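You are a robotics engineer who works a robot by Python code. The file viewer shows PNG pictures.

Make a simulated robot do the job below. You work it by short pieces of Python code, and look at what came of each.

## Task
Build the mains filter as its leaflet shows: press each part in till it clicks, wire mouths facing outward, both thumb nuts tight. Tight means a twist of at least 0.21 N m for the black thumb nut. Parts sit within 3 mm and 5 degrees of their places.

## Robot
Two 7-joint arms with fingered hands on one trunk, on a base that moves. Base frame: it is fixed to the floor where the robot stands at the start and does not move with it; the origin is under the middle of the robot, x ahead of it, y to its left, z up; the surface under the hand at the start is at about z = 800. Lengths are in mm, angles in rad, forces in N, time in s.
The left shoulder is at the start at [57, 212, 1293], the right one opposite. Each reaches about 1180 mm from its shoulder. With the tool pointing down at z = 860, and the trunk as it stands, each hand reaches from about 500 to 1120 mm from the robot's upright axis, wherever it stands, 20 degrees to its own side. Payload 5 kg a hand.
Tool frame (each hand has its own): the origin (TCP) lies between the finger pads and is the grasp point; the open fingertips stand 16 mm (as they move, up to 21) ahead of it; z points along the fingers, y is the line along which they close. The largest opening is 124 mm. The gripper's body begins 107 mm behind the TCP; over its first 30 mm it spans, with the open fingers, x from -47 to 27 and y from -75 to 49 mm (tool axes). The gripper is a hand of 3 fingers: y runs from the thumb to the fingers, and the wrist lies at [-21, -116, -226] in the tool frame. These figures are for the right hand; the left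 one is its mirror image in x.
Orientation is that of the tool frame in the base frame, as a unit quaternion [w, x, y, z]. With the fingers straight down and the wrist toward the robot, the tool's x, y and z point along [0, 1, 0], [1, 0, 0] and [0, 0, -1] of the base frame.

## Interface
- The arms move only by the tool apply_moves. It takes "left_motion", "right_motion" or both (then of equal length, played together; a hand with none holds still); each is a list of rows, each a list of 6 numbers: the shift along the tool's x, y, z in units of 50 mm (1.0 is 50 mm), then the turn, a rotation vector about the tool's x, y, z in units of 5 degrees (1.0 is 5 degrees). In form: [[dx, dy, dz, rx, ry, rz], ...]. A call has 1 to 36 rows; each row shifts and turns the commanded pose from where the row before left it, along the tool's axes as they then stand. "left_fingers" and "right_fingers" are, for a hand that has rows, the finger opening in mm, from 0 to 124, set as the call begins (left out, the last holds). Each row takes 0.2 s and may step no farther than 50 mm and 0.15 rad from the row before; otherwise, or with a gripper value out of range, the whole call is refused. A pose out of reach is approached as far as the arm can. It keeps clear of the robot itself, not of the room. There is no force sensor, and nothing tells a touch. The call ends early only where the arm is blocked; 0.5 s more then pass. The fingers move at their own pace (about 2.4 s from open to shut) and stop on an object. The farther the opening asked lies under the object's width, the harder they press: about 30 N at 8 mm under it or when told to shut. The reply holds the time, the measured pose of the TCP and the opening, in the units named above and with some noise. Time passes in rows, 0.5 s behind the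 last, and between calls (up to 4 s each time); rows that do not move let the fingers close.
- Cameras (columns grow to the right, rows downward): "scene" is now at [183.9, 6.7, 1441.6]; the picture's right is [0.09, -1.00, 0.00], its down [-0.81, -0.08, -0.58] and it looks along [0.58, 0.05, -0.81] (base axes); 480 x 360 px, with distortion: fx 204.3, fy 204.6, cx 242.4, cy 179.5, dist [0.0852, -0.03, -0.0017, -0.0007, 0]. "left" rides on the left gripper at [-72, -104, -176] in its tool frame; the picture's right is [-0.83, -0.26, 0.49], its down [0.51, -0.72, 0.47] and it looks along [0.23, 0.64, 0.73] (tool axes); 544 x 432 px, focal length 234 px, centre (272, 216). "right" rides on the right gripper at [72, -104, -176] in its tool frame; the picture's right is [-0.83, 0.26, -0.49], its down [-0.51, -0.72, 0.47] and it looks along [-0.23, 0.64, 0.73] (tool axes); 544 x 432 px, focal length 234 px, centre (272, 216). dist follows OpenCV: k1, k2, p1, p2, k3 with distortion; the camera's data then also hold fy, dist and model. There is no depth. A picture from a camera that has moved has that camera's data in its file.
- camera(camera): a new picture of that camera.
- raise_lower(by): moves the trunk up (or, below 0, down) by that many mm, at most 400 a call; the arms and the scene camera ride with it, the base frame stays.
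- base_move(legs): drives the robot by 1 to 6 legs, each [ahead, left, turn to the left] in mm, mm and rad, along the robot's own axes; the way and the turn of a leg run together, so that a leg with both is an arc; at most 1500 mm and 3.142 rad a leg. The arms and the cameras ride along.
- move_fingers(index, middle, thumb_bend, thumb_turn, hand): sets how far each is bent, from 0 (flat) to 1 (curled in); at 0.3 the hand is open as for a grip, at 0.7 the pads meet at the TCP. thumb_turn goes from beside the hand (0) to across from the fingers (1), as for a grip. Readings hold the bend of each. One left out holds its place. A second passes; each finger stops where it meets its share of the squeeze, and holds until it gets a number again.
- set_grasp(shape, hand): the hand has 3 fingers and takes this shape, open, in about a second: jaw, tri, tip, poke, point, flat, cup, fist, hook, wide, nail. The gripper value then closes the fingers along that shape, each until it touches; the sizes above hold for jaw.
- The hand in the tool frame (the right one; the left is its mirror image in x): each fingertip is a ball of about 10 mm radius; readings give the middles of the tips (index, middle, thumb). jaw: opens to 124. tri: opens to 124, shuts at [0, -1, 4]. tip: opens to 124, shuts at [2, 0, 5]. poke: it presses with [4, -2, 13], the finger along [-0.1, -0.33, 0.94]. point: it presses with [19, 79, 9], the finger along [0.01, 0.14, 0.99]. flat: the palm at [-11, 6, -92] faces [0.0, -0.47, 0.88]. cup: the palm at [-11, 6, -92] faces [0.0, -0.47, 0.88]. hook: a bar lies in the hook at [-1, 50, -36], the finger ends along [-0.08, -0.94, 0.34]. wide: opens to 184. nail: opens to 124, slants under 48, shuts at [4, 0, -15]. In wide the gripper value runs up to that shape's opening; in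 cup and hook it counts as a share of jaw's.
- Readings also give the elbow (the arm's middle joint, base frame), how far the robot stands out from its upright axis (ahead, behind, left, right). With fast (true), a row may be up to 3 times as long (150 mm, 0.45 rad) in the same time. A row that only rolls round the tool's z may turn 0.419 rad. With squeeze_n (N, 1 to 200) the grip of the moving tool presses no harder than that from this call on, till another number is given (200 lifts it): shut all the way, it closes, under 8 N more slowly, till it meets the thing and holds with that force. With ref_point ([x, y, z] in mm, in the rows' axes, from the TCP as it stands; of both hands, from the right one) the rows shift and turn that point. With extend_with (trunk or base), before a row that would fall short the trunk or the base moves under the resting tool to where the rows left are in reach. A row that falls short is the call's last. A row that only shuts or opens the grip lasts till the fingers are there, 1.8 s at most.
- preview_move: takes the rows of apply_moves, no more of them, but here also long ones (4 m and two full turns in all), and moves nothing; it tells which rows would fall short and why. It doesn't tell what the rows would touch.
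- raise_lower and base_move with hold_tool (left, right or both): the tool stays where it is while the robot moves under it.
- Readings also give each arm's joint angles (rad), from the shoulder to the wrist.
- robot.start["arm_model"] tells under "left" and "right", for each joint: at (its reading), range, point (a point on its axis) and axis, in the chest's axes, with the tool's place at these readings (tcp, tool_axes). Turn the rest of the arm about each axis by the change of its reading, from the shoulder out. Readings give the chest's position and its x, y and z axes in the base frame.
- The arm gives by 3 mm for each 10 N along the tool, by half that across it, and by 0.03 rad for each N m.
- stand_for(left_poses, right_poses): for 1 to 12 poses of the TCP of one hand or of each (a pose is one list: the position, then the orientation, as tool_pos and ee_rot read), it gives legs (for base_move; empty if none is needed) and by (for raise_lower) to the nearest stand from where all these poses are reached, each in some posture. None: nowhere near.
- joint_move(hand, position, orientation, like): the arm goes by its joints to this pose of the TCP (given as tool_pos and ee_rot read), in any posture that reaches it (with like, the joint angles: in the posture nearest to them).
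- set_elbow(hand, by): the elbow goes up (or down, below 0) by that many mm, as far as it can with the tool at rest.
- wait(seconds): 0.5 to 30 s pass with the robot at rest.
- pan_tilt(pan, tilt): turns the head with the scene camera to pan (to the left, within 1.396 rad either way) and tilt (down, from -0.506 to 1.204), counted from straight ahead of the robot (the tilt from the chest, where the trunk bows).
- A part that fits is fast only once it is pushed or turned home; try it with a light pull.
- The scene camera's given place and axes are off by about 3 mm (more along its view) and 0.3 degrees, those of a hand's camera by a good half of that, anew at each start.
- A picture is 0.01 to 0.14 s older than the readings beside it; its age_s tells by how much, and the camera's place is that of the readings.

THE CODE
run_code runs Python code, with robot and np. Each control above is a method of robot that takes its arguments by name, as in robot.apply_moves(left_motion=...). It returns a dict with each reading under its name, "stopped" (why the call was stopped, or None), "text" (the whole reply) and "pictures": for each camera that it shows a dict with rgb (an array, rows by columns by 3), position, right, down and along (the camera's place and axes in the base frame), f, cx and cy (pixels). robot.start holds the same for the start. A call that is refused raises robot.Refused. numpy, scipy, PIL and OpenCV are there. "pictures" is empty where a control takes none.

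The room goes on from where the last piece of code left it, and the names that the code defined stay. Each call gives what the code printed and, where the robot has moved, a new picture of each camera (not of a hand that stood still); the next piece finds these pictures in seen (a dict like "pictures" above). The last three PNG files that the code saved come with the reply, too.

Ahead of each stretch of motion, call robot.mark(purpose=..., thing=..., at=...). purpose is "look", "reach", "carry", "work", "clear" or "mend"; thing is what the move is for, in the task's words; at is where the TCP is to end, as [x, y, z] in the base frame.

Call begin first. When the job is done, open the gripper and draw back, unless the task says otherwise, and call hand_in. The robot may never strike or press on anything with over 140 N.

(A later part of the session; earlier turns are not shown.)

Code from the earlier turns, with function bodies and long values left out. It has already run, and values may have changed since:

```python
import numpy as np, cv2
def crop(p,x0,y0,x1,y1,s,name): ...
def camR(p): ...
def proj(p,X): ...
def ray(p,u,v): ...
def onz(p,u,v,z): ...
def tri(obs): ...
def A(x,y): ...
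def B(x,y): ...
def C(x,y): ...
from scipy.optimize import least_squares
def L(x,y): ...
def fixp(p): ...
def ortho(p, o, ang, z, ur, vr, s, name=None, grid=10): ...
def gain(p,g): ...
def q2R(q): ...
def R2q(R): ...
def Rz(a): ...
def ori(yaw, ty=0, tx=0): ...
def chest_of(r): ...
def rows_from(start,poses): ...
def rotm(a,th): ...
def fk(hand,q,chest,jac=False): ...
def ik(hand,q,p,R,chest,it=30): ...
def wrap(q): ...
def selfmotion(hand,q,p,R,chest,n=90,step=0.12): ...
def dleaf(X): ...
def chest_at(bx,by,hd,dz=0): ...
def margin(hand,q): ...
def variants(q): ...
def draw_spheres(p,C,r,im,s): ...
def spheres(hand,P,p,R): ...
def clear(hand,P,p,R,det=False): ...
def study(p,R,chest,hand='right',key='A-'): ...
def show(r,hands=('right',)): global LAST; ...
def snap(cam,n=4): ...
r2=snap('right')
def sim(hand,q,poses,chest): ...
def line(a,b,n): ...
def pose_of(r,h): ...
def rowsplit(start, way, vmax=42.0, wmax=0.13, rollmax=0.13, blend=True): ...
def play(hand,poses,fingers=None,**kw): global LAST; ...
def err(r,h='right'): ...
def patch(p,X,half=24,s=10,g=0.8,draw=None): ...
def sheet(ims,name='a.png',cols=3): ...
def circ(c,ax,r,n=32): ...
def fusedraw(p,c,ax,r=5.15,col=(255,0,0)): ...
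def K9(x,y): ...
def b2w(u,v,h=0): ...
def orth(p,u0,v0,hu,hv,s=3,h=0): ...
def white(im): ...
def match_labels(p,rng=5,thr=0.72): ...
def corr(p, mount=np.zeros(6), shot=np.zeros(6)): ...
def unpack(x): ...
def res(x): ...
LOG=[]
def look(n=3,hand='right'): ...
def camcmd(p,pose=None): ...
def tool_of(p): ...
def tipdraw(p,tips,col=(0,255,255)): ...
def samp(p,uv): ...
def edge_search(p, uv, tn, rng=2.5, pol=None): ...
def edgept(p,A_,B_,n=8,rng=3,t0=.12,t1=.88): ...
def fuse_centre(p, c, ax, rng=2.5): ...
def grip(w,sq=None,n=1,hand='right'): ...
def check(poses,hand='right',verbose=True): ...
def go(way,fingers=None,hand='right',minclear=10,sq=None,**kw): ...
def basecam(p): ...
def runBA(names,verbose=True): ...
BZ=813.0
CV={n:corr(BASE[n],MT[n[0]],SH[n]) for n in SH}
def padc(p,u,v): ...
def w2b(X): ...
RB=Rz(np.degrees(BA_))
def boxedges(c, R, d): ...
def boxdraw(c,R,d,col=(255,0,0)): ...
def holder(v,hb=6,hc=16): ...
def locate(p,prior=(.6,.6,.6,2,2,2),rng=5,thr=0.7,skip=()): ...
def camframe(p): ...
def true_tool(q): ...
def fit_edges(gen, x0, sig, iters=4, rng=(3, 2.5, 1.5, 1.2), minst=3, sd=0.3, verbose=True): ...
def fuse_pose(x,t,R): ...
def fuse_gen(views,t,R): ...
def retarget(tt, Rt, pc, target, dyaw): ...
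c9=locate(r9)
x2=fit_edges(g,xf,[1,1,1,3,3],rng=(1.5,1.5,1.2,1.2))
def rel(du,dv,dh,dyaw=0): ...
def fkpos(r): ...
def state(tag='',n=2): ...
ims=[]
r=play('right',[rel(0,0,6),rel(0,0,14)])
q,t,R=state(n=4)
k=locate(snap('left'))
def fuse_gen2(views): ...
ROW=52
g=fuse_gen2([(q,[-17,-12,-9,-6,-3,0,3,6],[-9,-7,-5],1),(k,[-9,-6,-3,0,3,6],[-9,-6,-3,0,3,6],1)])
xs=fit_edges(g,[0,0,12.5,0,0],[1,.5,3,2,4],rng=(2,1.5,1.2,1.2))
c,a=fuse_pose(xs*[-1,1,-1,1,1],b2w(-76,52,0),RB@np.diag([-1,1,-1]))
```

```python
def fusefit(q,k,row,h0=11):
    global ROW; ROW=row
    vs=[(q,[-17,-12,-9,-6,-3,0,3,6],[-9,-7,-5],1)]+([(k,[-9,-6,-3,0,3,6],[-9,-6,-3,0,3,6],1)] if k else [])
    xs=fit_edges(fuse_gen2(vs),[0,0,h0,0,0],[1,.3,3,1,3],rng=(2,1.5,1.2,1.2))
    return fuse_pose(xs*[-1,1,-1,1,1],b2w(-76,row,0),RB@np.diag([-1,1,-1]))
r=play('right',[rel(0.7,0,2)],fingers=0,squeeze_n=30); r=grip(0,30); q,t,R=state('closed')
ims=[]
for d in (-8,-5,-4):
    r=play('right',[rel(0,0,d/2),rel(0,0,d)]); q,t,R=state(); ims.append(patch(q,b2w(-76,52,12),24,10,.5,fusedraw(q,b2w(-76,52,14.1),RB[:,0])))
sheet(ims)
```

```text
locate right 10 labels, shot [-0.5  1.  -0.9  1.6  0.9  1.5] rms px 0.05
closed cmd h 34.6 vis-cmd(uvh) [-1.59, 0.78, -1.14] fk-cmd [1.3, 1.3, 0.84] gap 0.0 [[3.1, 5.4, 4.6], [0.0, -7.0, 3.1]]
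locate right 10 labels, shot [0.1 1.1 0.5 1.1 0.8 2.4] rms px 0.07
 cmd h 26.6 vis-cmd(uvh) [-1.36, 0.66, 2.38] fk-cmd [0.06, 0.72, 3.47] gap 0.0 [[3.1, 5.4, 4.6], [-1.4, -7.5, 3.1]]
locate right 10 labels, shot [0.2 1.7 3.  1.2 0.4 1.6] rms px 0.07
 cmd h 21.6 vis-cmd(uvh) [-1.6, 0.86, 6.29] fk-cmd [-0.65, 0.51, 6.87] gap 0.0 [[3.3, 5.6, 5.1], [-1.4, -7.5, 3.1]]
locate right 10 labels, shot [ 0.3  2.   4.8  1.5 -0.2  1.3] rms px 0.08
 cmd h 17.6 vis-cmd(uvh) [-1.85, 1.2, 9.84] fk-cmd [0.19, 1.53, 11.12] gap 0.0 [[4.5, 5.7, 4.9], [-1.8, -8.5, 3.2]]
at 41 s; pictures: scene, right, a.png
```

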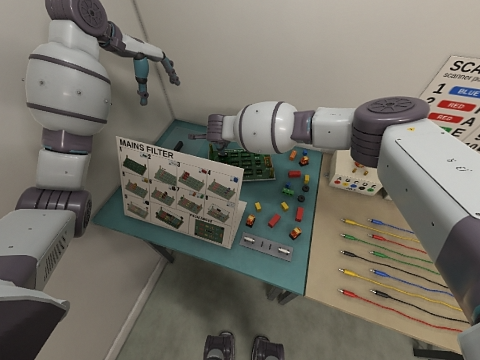

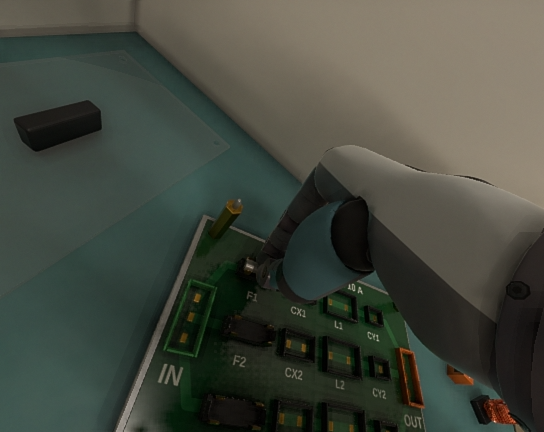

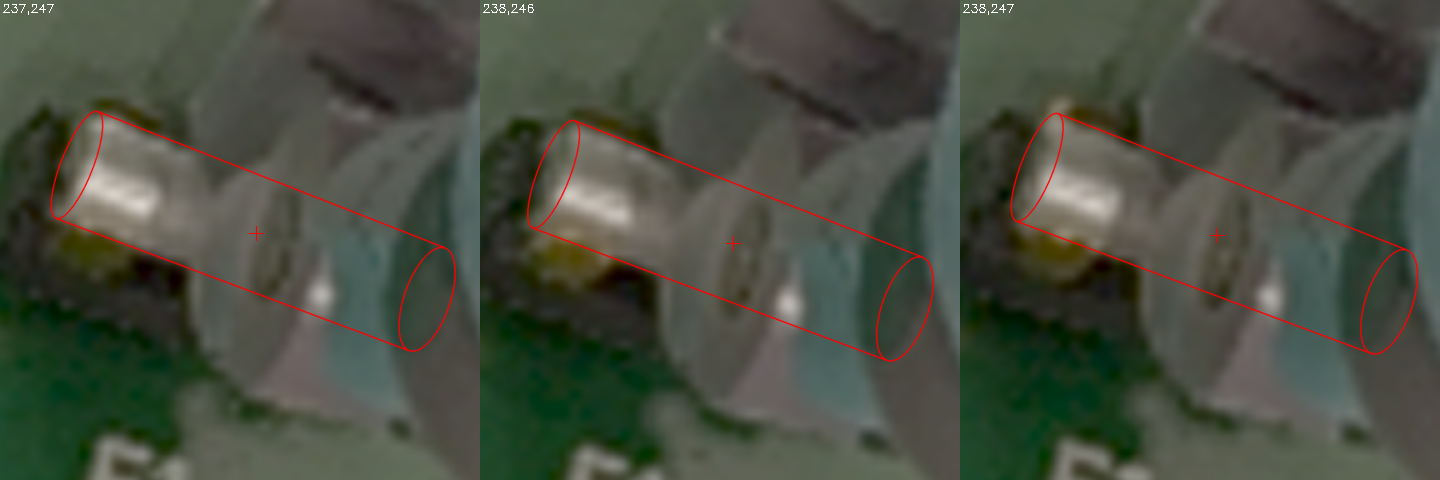

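```python
r=play('right',[rel(0,0,8),rel(0,0,17)],fingers=24); q,t,R=state(n=4); k=locate(snap('left')); c,a=fusefit(q,k,52,13.5)
qF1=q
def boxgen_one(p,c,R,d,n_per=0.35,top_only=False,occl=None):
    P,E=boxedges(c,R,d); cen=c+R[:,2]*d[2]/2; out=[]
    F={'b':(-R[:,2],[0,1,2,3]),'t':(R[:,2],[4,5,6,7]),'y-':(-R[:,1],[0,1,4,5]),'x+':(R[:,0],[1,2,5,6]),'y+':(R[:,1],[2,3,6,7]),'x-':(-R[:,0],[3,0,7,4])}
    return P,E,F
class Box:
    def __init__(s,d): s.d=np.array(d,float)
def box_samples(p,c,R,d,mask=None,minface=1.5,hmin=0,others=()):
    # sample points in unit box coordinates that are visible from p
    P,E,F=boxgen_one(p,c,R,d); vis={}
    for k_,(n,idx) in F.items():
        v=p['position']-P[idx].mean(0); L_=np.linalg.norm(v); cs=n@v/L_
        uv=proj(p,P[idx]); hull=cv2.convexHull(uv.astype(np.float32)); area=cv2.contourArea(hull); per=max(np.linalg.norm(uv[:,None]-uv[None],axis=2).max(),1)
        vis[k_]=(cs>0,area/per)
    U,_=boxedges(np.zeros(3),np.eye(3),(1,1,1)); pts=[];tan=[]
    for a,b in E:
        fs=[k_ for k_ in F if a in F[k_][1] and b in F[k_][1]]; nv=[k_ for k_ in fs if vis[k_][0]]
        if not nv: continue
        if any(vis[k_][1]<minface for k_ in nv) and len(nv)==2: continue
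        L_=np.linalg.norm(np.diff(proj(p,P[[a,b]]),axis=0)); 
        if L_<4: continue
        n=int(np.clip(L_/2.5,2,10)); e=min(0.3,1.8/L_)
        for f in np.linspace(e,1-e,n): pts.append(U[a]+(U[b]-U[a])*f); tan.append(U[b]-U[a])
    pts=np.array(pts); tan=np.array(tan); X=c+(pts*d)@R.T; uv=proj(p,X); H,W=p['rgb'].shape[:2]
    ok=(uv[:,0]>4)&(uv[:,1]>4)&(uv[:,0]<W-5)&(uv[:,1]<H-5)&(pts[:,2]*d[2]>=hmin)
    if mask is not None: ok&=~mask[np.clip(uv[:,1].round().astype(int),0,H-1),np.clip(uv[:,0].round().astype(int),0,W-1)]
    for c2,R2,d2 in others:
        o=(R2.T@(p['position']-c2)); D=(X-p['position'])@R2; lo=np.array([-d2[0]/2-2,-d2[1]/2-2,0]); hi=np.array([d2[0]/2+2,d2[1]/2+2,d2[2]+2])
        t1=(lo-o)/D; t2=(hi-o)/D; tn=np.minimum(t1,t2).max(1); tf=np.maximum(t1,t2).min(1); ok&=~((tn<tf)&(tn<1))
    return pts[ok],tan[ok]
TZ=803.
DIM={'red':[48,20,21],'yel':[28,14,23],'blu':[18,12,18],'ter':[46,18,20],'cho':[38,24,5]}
PARTS={'redA':['red',669,-258,0],'redB':['red',616,-175,-27],'redC':['red',851,-211,-73],'yelA':['yel',648,-103,36],'yelB':['yel',682,-200,47],'yelC':['yel',841,-263,0]}
CV['r2']=locate(r2); CV['r9']=c9
def pdraw(nm,col=(255,0,0)):
    k_,x,y,a=PARTS[nm]; return boxdraw([x,y,TZ],Rz(a),DIM[k_],col)
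sheet([patch(CV[v],[*PARTS[n][1:3],812],22,8,.7,pdraw(n,(0,255,255))) for n in ['redA','redB','redC'] for v in ['r0','r2','r4','r6']],cols=4)
```

```text
locate right 7 labels, shot [-0.4  1.2 -0.4  0.8  0.2  1. ] rms px 0.06
 cmd h 34.6 vis-cmd(uvh) [-2.17, -0.6, -1.29] fk-cmd [0.55, -0.38, -0.67] gap 22.3 [[1.3, 22.2, 4.8], [-0.4, -22.7, 4.4]]
locate left 4 labels, shot [-0.4 -0.1 -0.  -0.6  1.4  0.1] rms px 0.05
fit [-2.19, 0.02, 14.1, 0.08, -1.7] sd [0.45, 0.24, 0.6, 0.85, 2.21] n 31.0 med px 0.21
locate right 8 labels, shot [ 0.7  0.4  0.   1.3 -2.  -1.2] rms px 0.07
at 42 s; pictures: scene, right, a.png
```

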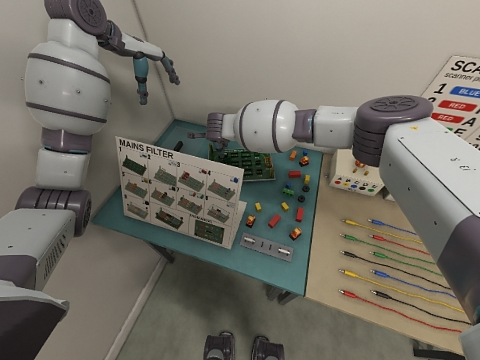

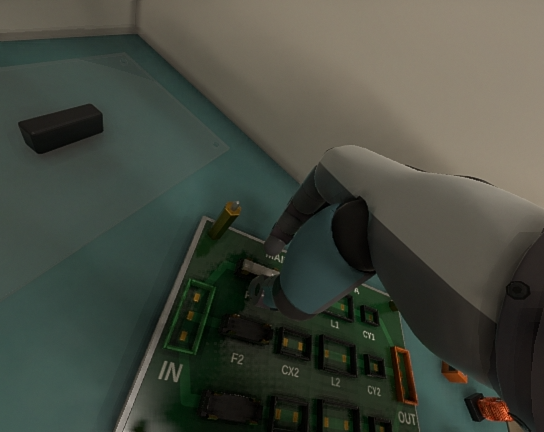

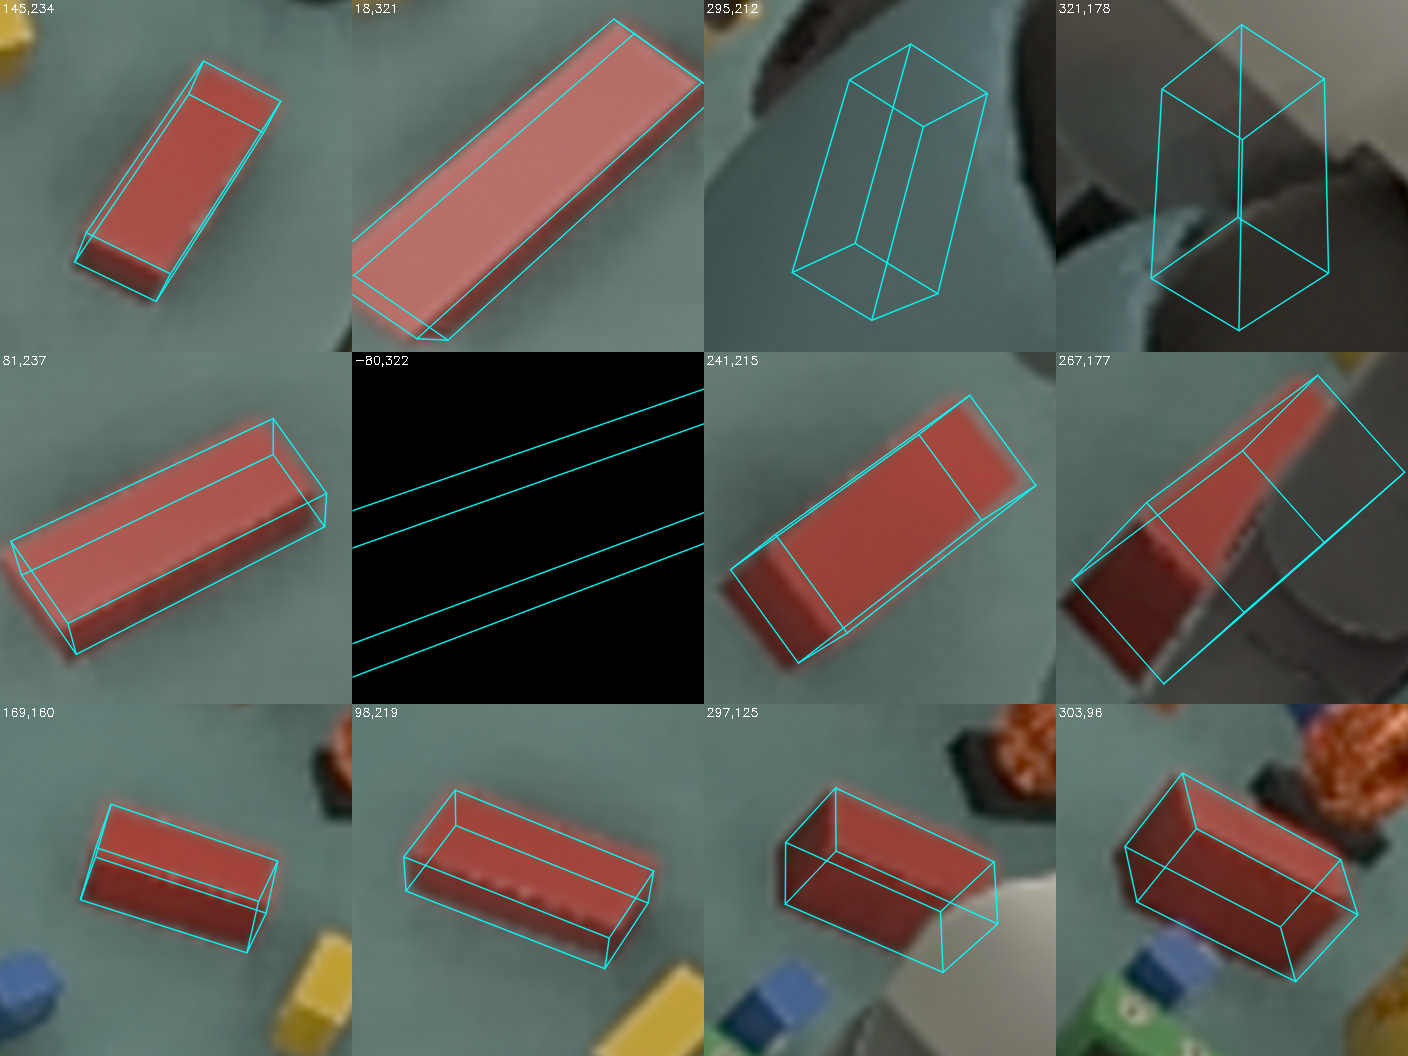

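```python
def colour_ok(kind,rgb):
    r_,g_,b_=rgb[...,0],rgb[...,1],rgb[...,2]; s=r_+g_+b_+8
    if kind=='red': return (r_-g_)/s>0.17
    if kind=='yel': return ((r_-b_)/s>0.22)&((r_-g_)/s<0.2)
    if kind=='blu': return (b_-g_)/s>0.10
    if kind=='ora': return (r_-b_)/s>0.25
    if kind=='grn': return ((g_-r_)/s>0.12)&((g_-b_)/s>0.13)
    if kind=='blk': return s<110
def box_obs(p,c,R,d,kind,**kw):
    U,T=box_samples(p,c,R,d,**kw)
    if not len(U): return U,T
    uv=proj(p,c+(U*d)@R.T); cc=proj(p,c+R[:,2]*d[2]/2)[0]; dv=cc-uv; dv/=np.linalg.norm(dv,axis=1)[:,None]+1e-6
    ok=colour_ok(kind,samp(p,(uv+dv*2.0)[None])[0]); return U[ok],T[ok]
def fit_group(names,kind,views,dims,sd_dim=2,sd_z=0.01,z0=None,rounds=3,dk=None,shot=True):
    z0=TZ if z0 is None else z0
    x=np.r_[dims,z0,np.array([PARTS[n][1:4] for n in names],float).ravel(),np.zeros(2*len(views))]; N=len(names)
    sig=np.r_[[sd_dim]*3,sd_z,[5,5,8]*N,[0.35]*(2*len(views))]; xp=x.copy()
    for rd in range(rounds):
        OB=[]
        for i,n in enumerate(names):
            px,py,a=x[4+3*i:7+3*i]
            for j,p in enumerate(views):
                cc=np.array([px,py,x[3]])
                if (cc-p['position'])@p['along']<50: continue
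                uv=proj(p,cc)[0]
                if not(-10<uv[0]<554 and -10<uv[1]<442): continue
                U,T=box_obs(p,cc,Rz(a),x[:3],kind)
                if len(U)>2: OB.append((i,j,U,T))
        def gen(y):
            out=[]
            for i,j,U,T in OB:
                px,py,a=y[4+3*i:7+3*i]; R=Rz(a); p=views[j]; samp(p,np.zeros((1,1,2))); q=dict(p); q['cx']=p['cx']+y[4+3*N+2*j]; q['cy']=p['cy']+y[5+3*N+2*j]
                out.append((q,np.array([px,py,y[3]])+(U*y[:3])@R.T,T@R.T,None))
            return out
        x=fit_edges2(gen,x,xp,sig,rng=(2.5,1.8,1.3)[min(rd,2)],verbose=rd==rounds-1,nshow=4+3*N)
    for i,n in enumerate(names): PARTS[n][1:4]=x[4+3*i:7+3*i].tolist()
    return x[:4]
def fit_edges2(gen,x,x0,sig,rng=2,minst=3,sd=0.3,verbose=True,nshow=99):
    T=[]
    for p,X,D,pol in gen(x):
        uv=proj(p,X); tn=proj(p,X+D*0.05)-uv; tn/=np.linalg.norm(tn,axis=1)[:,None]
        o,s,nr=edge_search(p,uv,tn,rng); T.append((uv+nr*o[:,None],nr,(s>minst)*1.0))
    def res(y): return np.concatenate([((proj(p,X)-t)*nr).sum(1)*w/sd for (p,X,D,_),(t,nr,w) in zip(gen(y),T)]+[(y-x0)/np.array(sig)])
    f=least_squares(res,x,loss='cauchy',f_scale=1.5,x_scale=np.array(sig)); x=f.x
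    if verbose:
        cov=np.sqrt(np.diag(np.linalg.inv(f.jac.T@f.jac))); w=np.concatenate([t[2] for t in T])>0
        print('fit',x[:nshow].round(2).tolist(),'\n   sd',cov[:nshow].round(2).tolist(),'n',w.sum(),'med px',(np.median(np.abs(f.fun[:-len(x)][w]))*sd).round(2))
    return x
PARTS['redB'][1:3]=[614,-174]
VS=[CV[v] for v in ['r0','r1','r2','r4','r5','r6','l0','l1','l3','l4','l5','r8']]
print(fit_group(['redA','redB','redC'],'red',VS,DIM['red'],sd_z=3))
print(fit_group(['yelA','yelB','yelC'],'yel',VS,DIM['yel'],sd_z=3))
sheet([patch(CV[v],[*PARTS[n][1:3],812],18,9,.7,pdraw(n,(0,255,255))) for n in ['yelA','yelB','yelC'] for v in ['r0','r2','r4','r6']],cols=4)
```

```text
fit [48.72, 19.39, 23.27, 799.29, 668.88, -257.55, -0.89, 614.73, -173.59, -24.05, 853.42, -209.99, -70.12] 
   sd [0.12, 0.08, 0.13, 0.33, 0.18, 0.24, 0.25, 0.15, 0.19, 0.19, 0.27, 0.29, 0.25] n 552 med px 0.12
[ 48.7  19.4  23.3 799.3]
fit [27.5, 15.6, 25.15, 799.76, 649.91, -101.98, 35.35, 682.34, -199.16, 44.87, 840.52, -262.63, 2.72] 
   sd [0.12, 0.09, 0.17, 0.42, 0.27, 0.21, 0.34, 0.27, 0.24, 0.5, 0.52, 0.35, 0.76] n 374 med px 0.15
[ 27.5  15.6  25.1 799.8]
at 42 s; pictures: a.png
```

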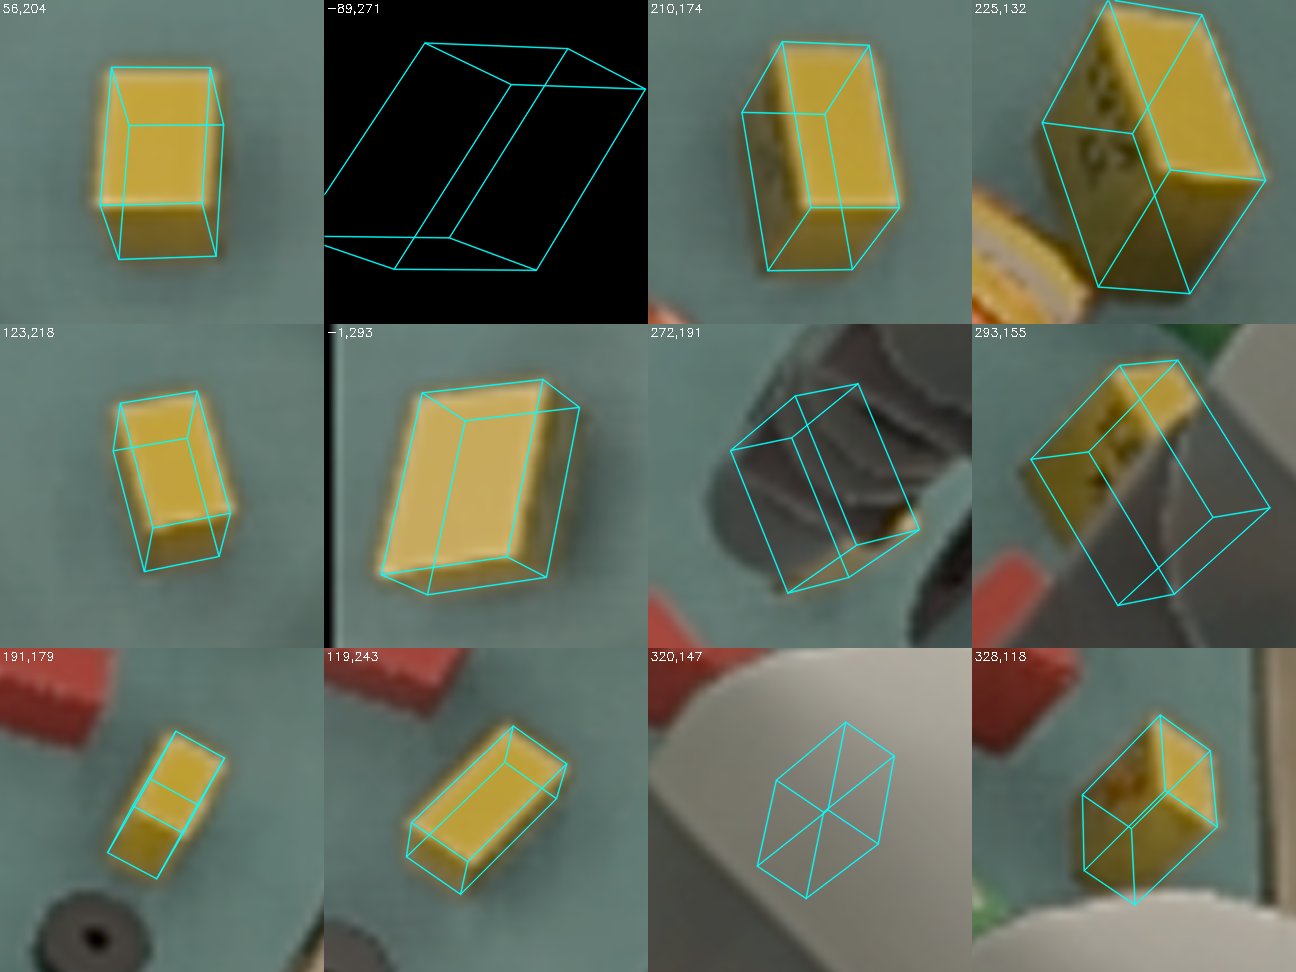

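```python
TZ=800.; DIM['red']=[48.6,19.3,23]; DIM['yel']=[27.4,15.4,25]
ims=[]
for i in range(len(LOG)-10,len(LOG)):
    q=locate(LOG[i]); print(i,LOG[i]['cmd'][0][2]-BZ)
    # rectify onto the vertical plane through the row: shows heights directly
    U,H=np.meshgrid(np.arange(-104,-52,1/9),np.arange(34,-6,-1/9)); X=b2w(U.ravel(),np.full(U.size,52.),H.ravel()).T
    m=proj(q,X).reshape(U.shape+(2,)).astype(np.float32); im=cv2.remap(gain(q,.5)['rgb'],m[...,0],m[...,1],cv2.INTER_CUBIC)
    for h in (5,10,15,20,25): cv2.line(im,(0,(34-h)*9),(30,(34-h)*9),(0,255,255),1); cv2.putText(im,str(h),(32,(34-h)*9+4),0,.4,(0,255,255),1)
    cv2.line(im,(0,(34-24)*9),(im.shape[1],(34-24)*9),(255,0,0),1)
    cv2.putText(im,'%d cmd %.1f'%(i,LOG[i]['cmd'][0][2]-BZ),(100,14),0,.5,(255,255,255),1); ims.append(im)
sheet(ims,cols=3)
```

```text
locate right 7 labels, shot [0.1 1.  0.1 0.1 0.1 0.7] rms px 0.06
8 19.551905887794533
locate right 7 labels, shot [ 0.1 -0.   1.2 -0.4  0.4  2. ] rms px 0.08
9 15.051905887794533
locate right 7 labels, shot [-0.2  1.   3.2 -0.2  0.1  2.6] rms px 0.08
10 11.051905887794533
locate right 7 labels, shot [-0.1  0.9 -1.2  1.2  0.5  1.2] rms px 0.06
11 21.051905887794533
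locate right 7 labels, shot [ 0.   1.1 -1.3  1.7  0.9  1. ] rms px 0.08
12 32.55190588779453
locate right 10 labels, shot [-0.5  1.  -0.9  1.6  0.9  1.5] rms px 0.05
13 34.55190588779453
locate right 10 labels, shot [0.1 1.1 0.5 1.1 0.8 2.4] rms px 0.07
14 26.551905887794533
locate right 10 labels, shot [0.2 1.7 3.  1.2 0.4 1.6] rms px 0.07
15 21.551905887794533
locate right 10 labels, shot [ 0.3  2.   4.8  1.5 -0.2  1.3] rms px 0.08
16 17.551905887794533
locate right 7 labels, shot [-0.4  1.2 -0.4  0.8  0.2  1. ] rms px 0.06
17 34.55190588779453
at 42 s; pictures: a.png
```

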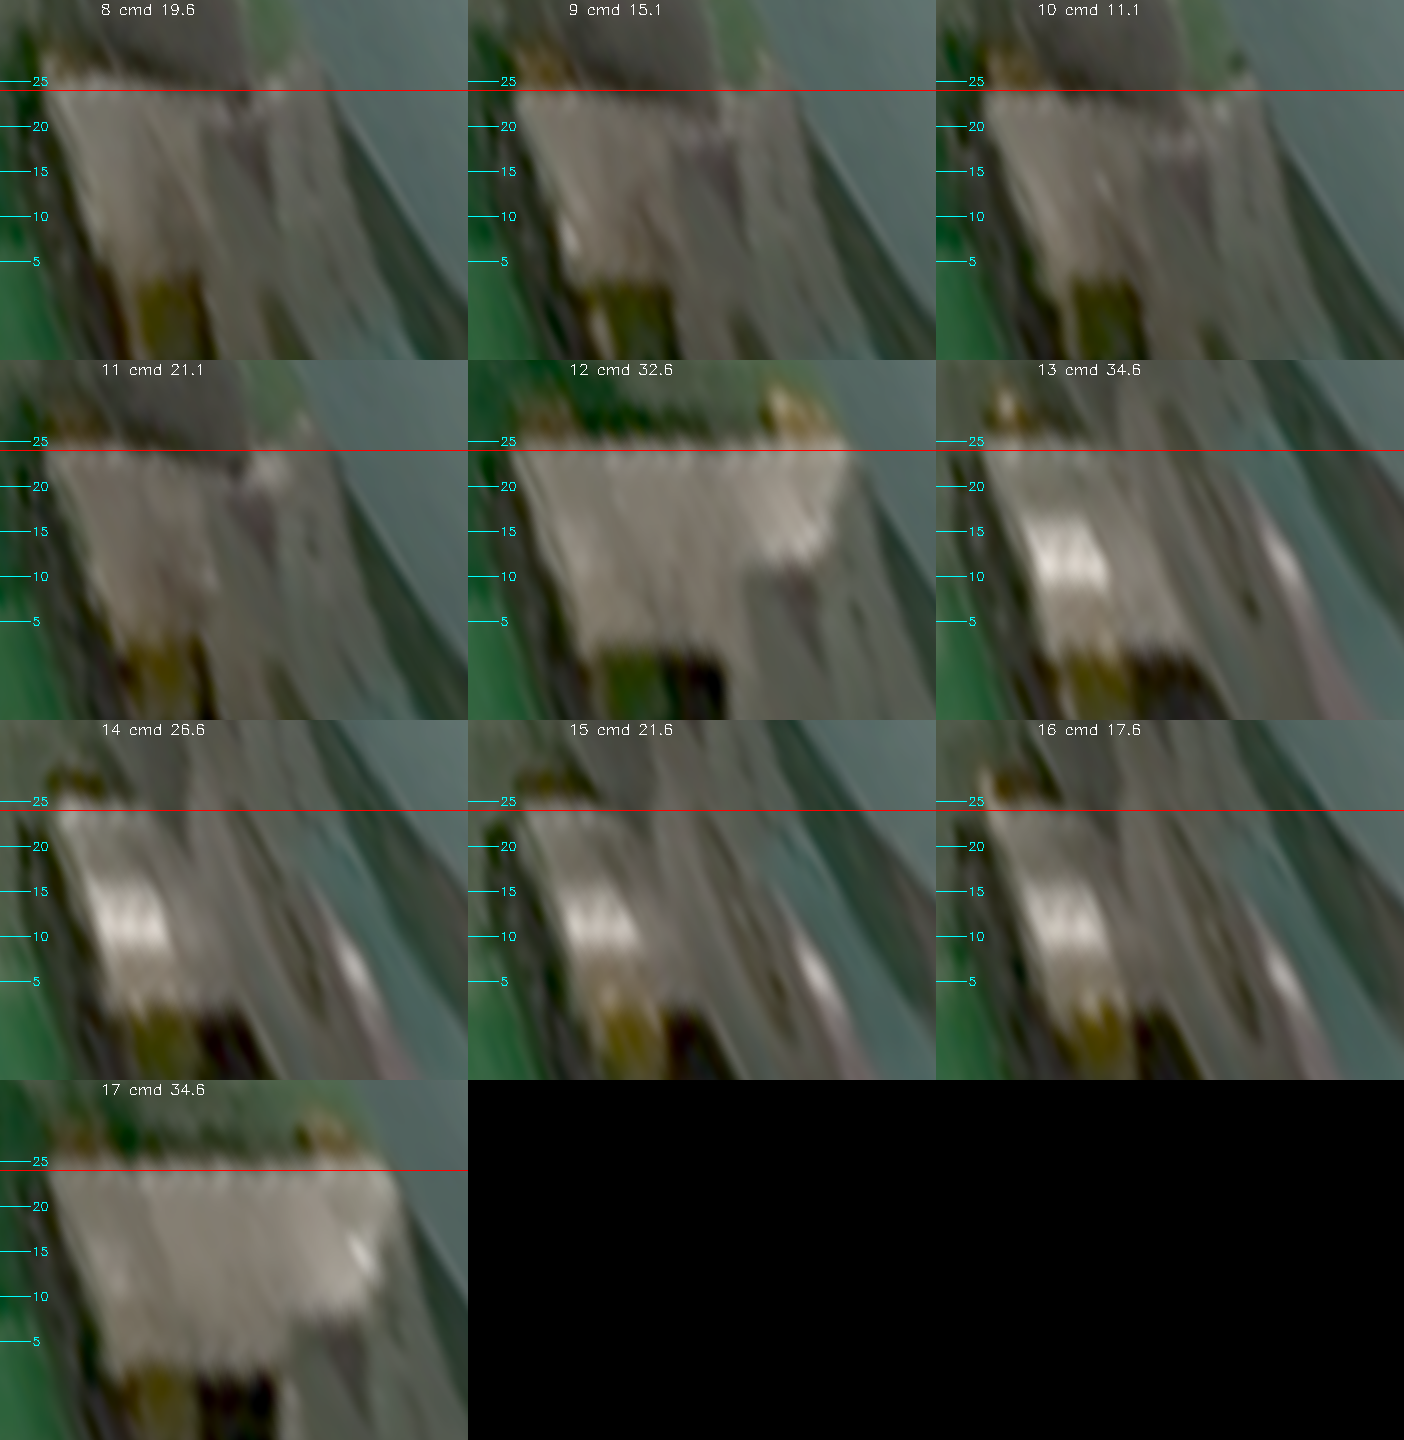

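```python
def profile(p,v0,us=np.arange(-84,-67,1.),vr=(-16,30)):
    vv=np.arange(vr[0],vr[1],0.1); U,W=np.meshgrid(us,v0+vv); X=b2w(U.ravel(),W.ravel(),np.zeros(U.size)).T
    I=samp(p,proj(p,X).reshape(U.shape+(2,))).mean(1); cb=w2b(p['position']); return vv,I,(v0-cb[1])/cb[2]
import matplotlib; matplotlib.use('Agg'); import matplotlib.pyplot as plt
Q7=locate(LOG[7]); Q12=locate(LOG[12])
fig,axs=plt.subplots(4,3,figsize=(15,13))
for a_,(nm,p,v0) in zip(axs.ravel(),[('r0',CV['r0'],0),('r0',CV['r0'],52),('r1',CV['r1'],-52),('r8',CV['r8'],0),('r8',CV['r8'],-52),('q17',qF1,0),('l0',CV['l0'],52),('l0',CV['l0'],-52),('l2',CV['l2'],52),('l5',CV['l5'],52),('l5',CV['l5'],-52),('r1',CV['r1'],0)]):
    vv,I,sl=profile(p,v0)
    for i,c_ in enumerate('rgb'): a_.plot(vv,I[:,i],c_)
    a_.set_title('%s row %d slope %.2f'%(nm,v0,sl)); a_.set_xticks(range(-16,30,4)); a_.grid()
plt.tight_layout(); plt.savefig('a.png',dpi=95); plt.close()
sheet([patch(CV['r0'],b2w(-76,0,8),24,14,.45),patch(CV['r1'],b2w(-76,-52,8),24,14,.45),patch(qF1,b2w(-76,0,8),42,8,.45),patch(qF1,b2w(-76,-52,8),42,8,.45)],'b.png',2)
```

```text
Traceback (most recent call last):
  File "code44", line 5, in <module>
    import matplotlib; matplotlib.use('Agg'); import matplotlib.pyplot as plt
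    ^^^^^^^^^^^^^^^^^
ModuleNotFoundError: No module named 'matplotlib'
at 42 s; pictures: none, as the robot has not moved
```

```python
Q7=locate(LOG[7]); Q12=locate(LOG[12]); ims=[]
for nm,p,v0 in [('r0',CV['r0'],0),('r0',CV['r0'],52),('r1',CV['r1'],-52),('r8',CV['r8'],0),('r8',CV['r8'],-52),('q17',qF1,0),('l0',CV['l0'],52),('l0',CV['l0'],-52),('l2',CV['l2'],52),('l5',CV['l5'],52),('l5',CV['l5'],-52),('r1',CV['r1'],0)]:
    vv,I,sl=profile(p,v0); im=np.full((300,460,3),255,np.uint8)
    for x in range(-16,30,2): cv2.line(im,((x+16)*10,0),((x+16)*10,299),(215,215,215),1); 
    for x in range(-16,30,4): cv2.putText(im,str(x),((x+16)*10-6,296),0,.4,(0,0,0),1)
    sc=260/I.max()
    for i,c_ in enumerate([(255,0,0),(0,160,0),(0,0,255)]): cv2.polylines(im,[np.stack([(vv+16)*10,285-I[:,i]*sc],1).astype(np.int32)],False,c_,1)
    cv2.putText(im,'%s row %d slope %.2f'%(nm,v0,sl),(100,14),0,.5,(0,0,0),1); ims.append(im)
sheet(ims)
sheet([patch(CV['r0'],b2w(-76,0,8),24,14,.45),patch(CV['r1'],b2w(-76,-52,8),24,14,.45),patch(qF1,b2w(-76,0,8),42,8,.45),patch(qF1,b2w(-76,-52,8),42,8,.45)],'b.png',2)
```

```text
locate right 10 labels, shot [ 0.4  0.9 -1.   2.   1.   2.4] rms px 0.11
locate right 7 labels, shot [ 0.   1.1 -1.3  1.7  0.9  1. ] rms px 0.08
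at 42 s; pictures: a.png, b.png
```

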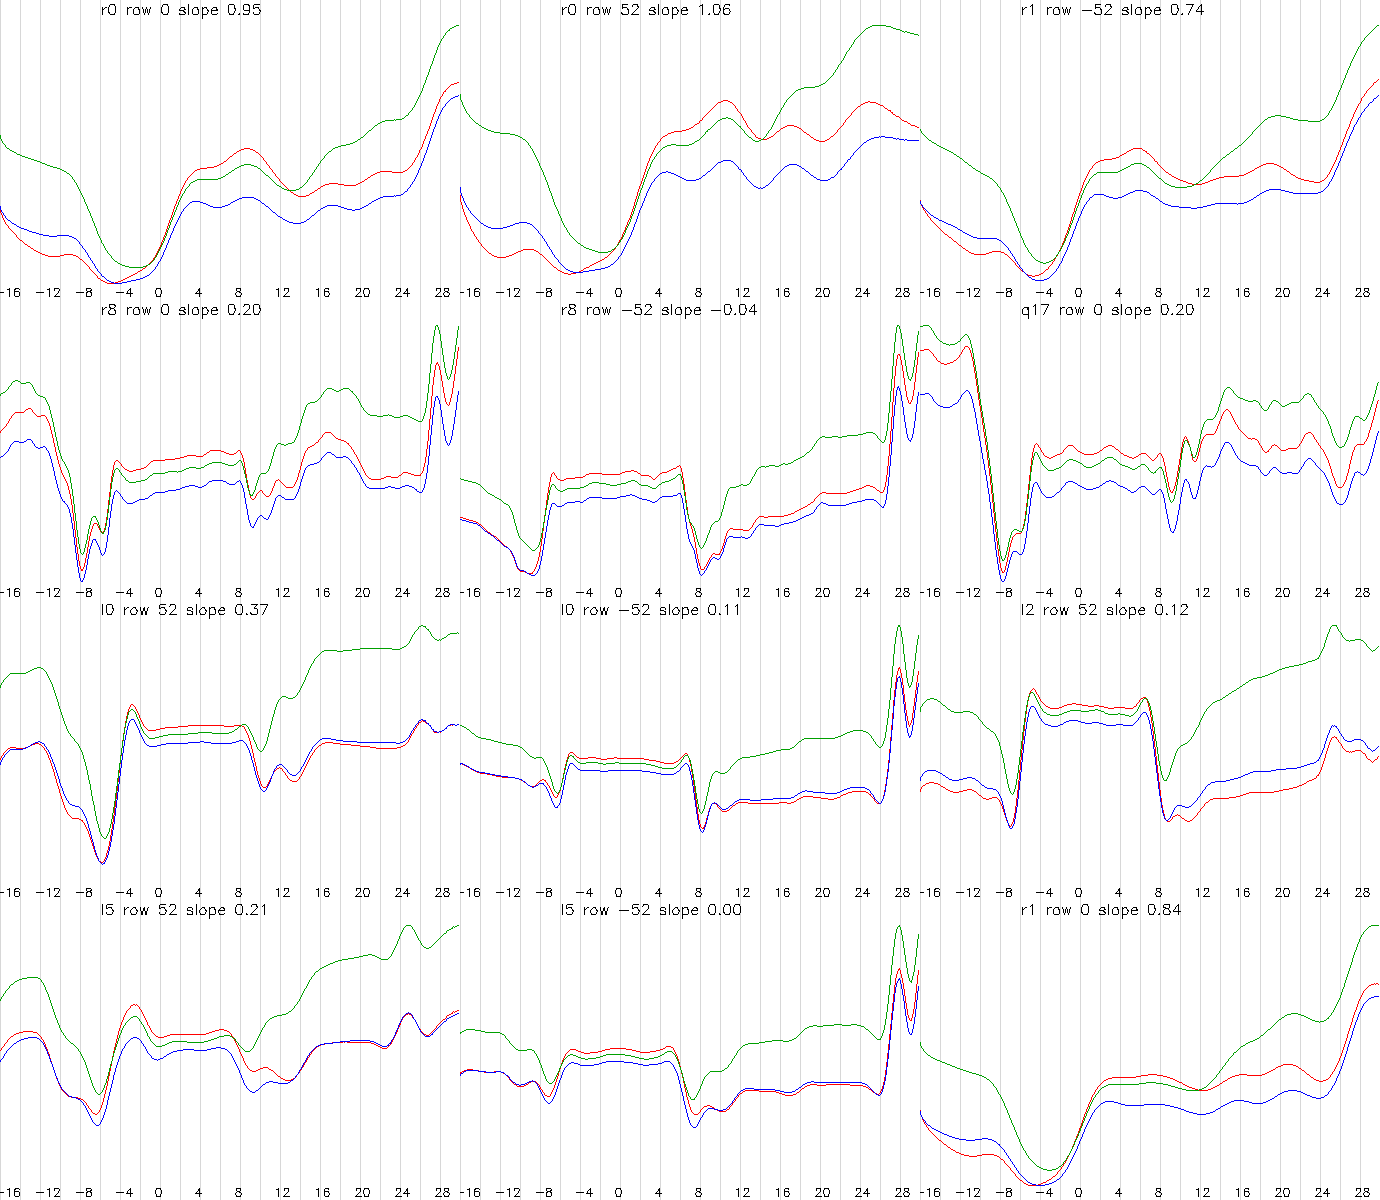

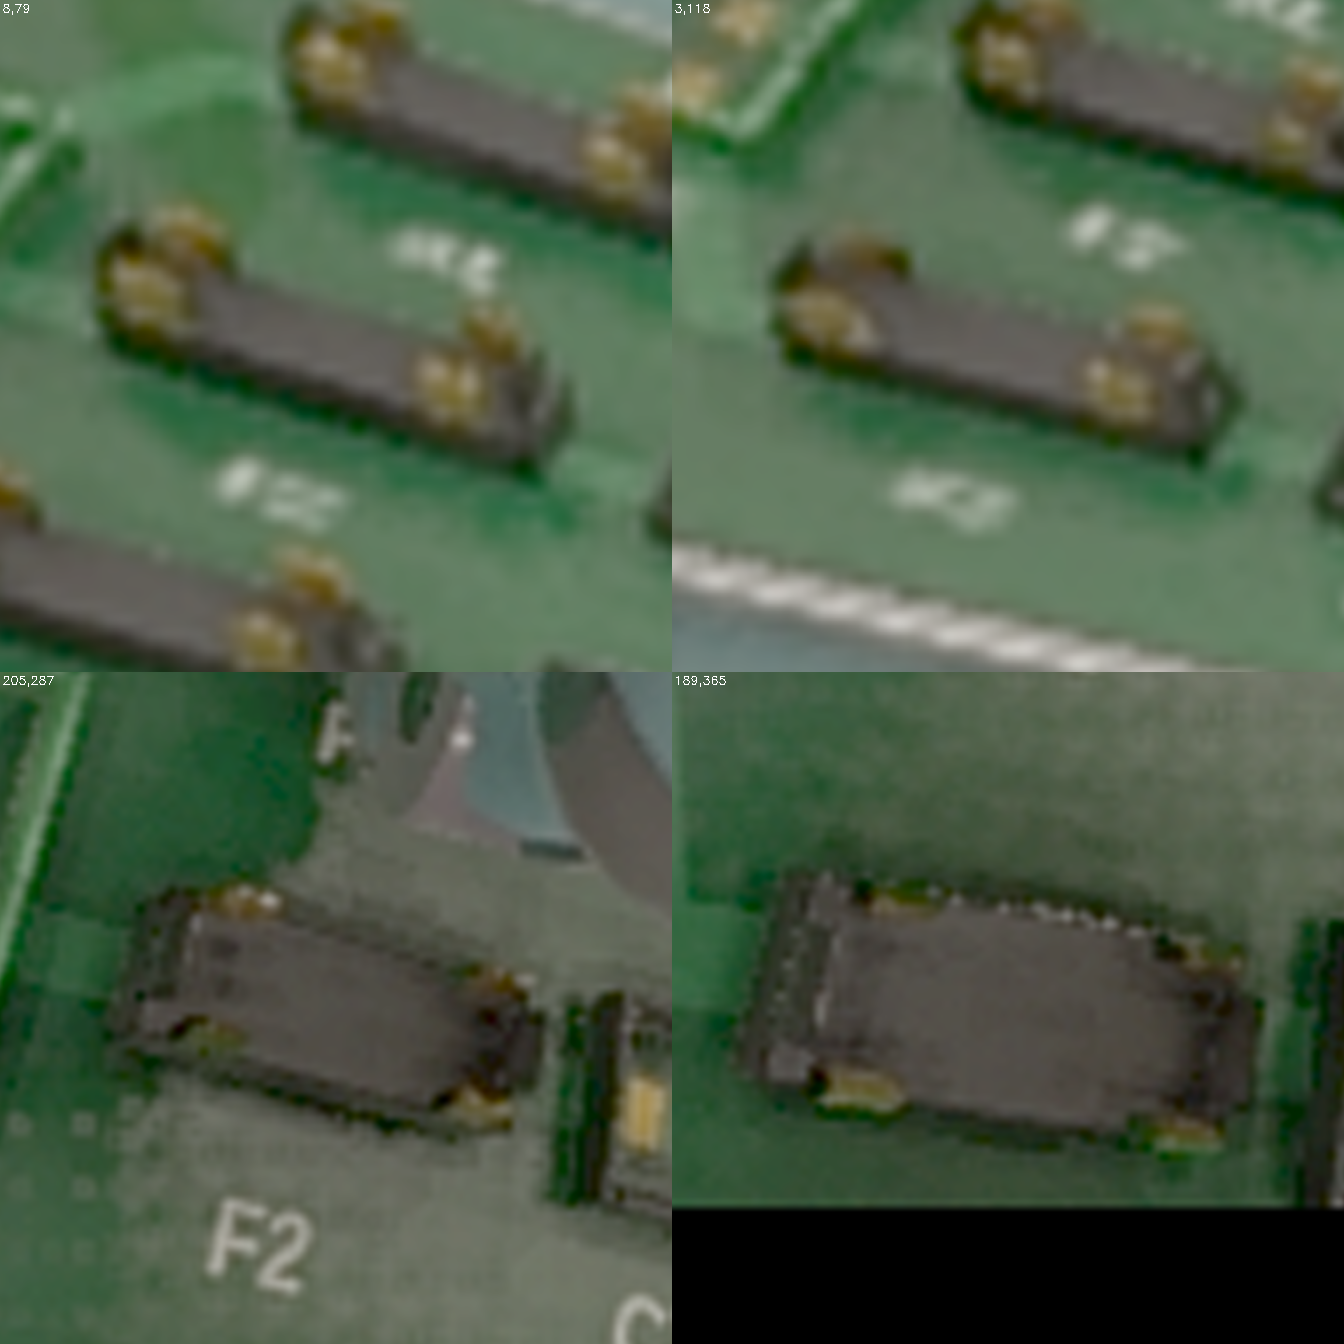

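```python
robot.mark(purpose='work',thing='light pull on the fuse in F1',at=rel(0,0,-12)[0].tolist())
r=play('right',[rel(0,0,-8),rel(0,0,-16)]); r=grip(0,10,3); q,t,R=state('pinched'); ims=[patch(q,b2w(-76,52,12),24,14,.5,fusedraw(q,b2w(-76,52,13.4),RB[:,0]))]
r=play('right',[rel(0,0,2),rel(0,0,4.5)]); q,t,R=state('pull'); ims+=[patch(q,b2w(-76,52,12),24,14,.5,fusedraw(q,b2w(-76,52,13.4),RB[:,0]))]
sheet(ims,cols=2)
```

```text
locate right 7 labels, shot [-0.3  1.  -1.2  1.3  0.7  1.7] rms px 0.06
pinched cmd h 18.6 vis-cmd(uvh) [-1.33, 0.7, -0.45] fk-cmd [0.16, 0.4, 0.13] gap 4.8 [[2.8, 11.8, 6.5], [0.2, -14.6, 4.6]]
locate right 7 labels, shot [-0.1  0.6 -1.9  1.2  0.3  1.7] rms px 0.05
pull cmd h 23.1 vis-cmd(uvh) [-1.18, 0.39, -2.11] fk-cmd [1.03, 0.91, -0.53] gap 4.4 [[2.7, 9.8, 4.5], [-0.2, -13.6, 3.2]]
at 45 s; pictures: scene, right, a.png
```

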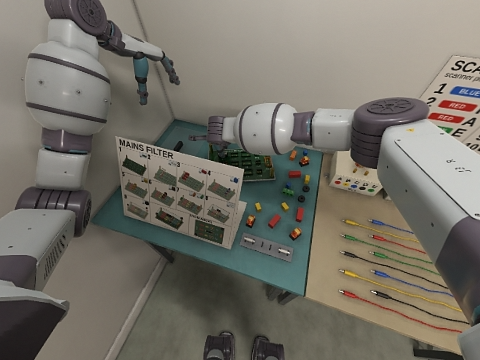

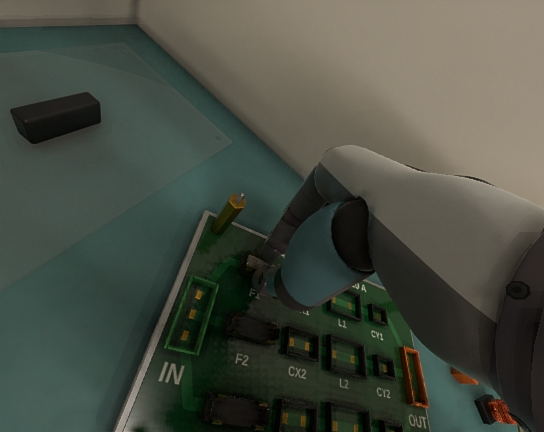

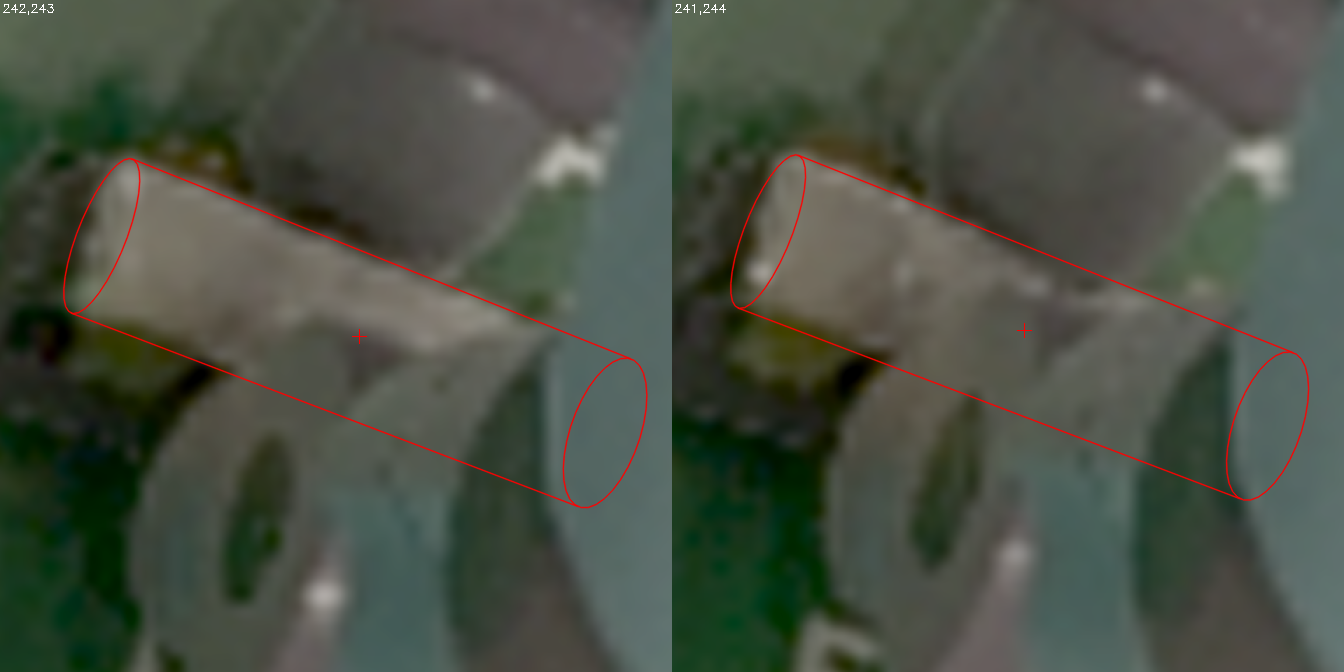

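```python
r=play('right',[rel(0,0,3),rel(0,0,7),rel(0,0,11)],fingers=0,squeeze_n=4); q,t,R=state('slid'); ims=[patch(q,b2w(-76,52,12),24,14,.5,fusedraw(q,b2w(-76,52,13.4),RB[:,0]))]
k=locate(snap('left')); ims+=[patch(k,b2w(-76,52,12),16,21,.5,fusedraw(k,b2w(-76,52,13.4),RB[:,0]))]
sheet(ims,cols=2)
```

```text
locate right 10 labels, shot [ 0.6  0.9 -0.8  1.4  0.6  1.6] rms px 0.06
slid cmd h 34.1 vis-cmd(uvh) [-0.76, 1.13, -0.57] fk-cmd [1.75, 0.5, -0.54] gap 0.0 [[4.1, 6.2, 5.9], [-0.9, -10.2, 4.4]]
locate left 4 labels, shot [ 0.3  0.1  0.2 -0.5 -0.7  1. ] rms px 0.08
at 48 s; pictures: scene, right, a.png
```

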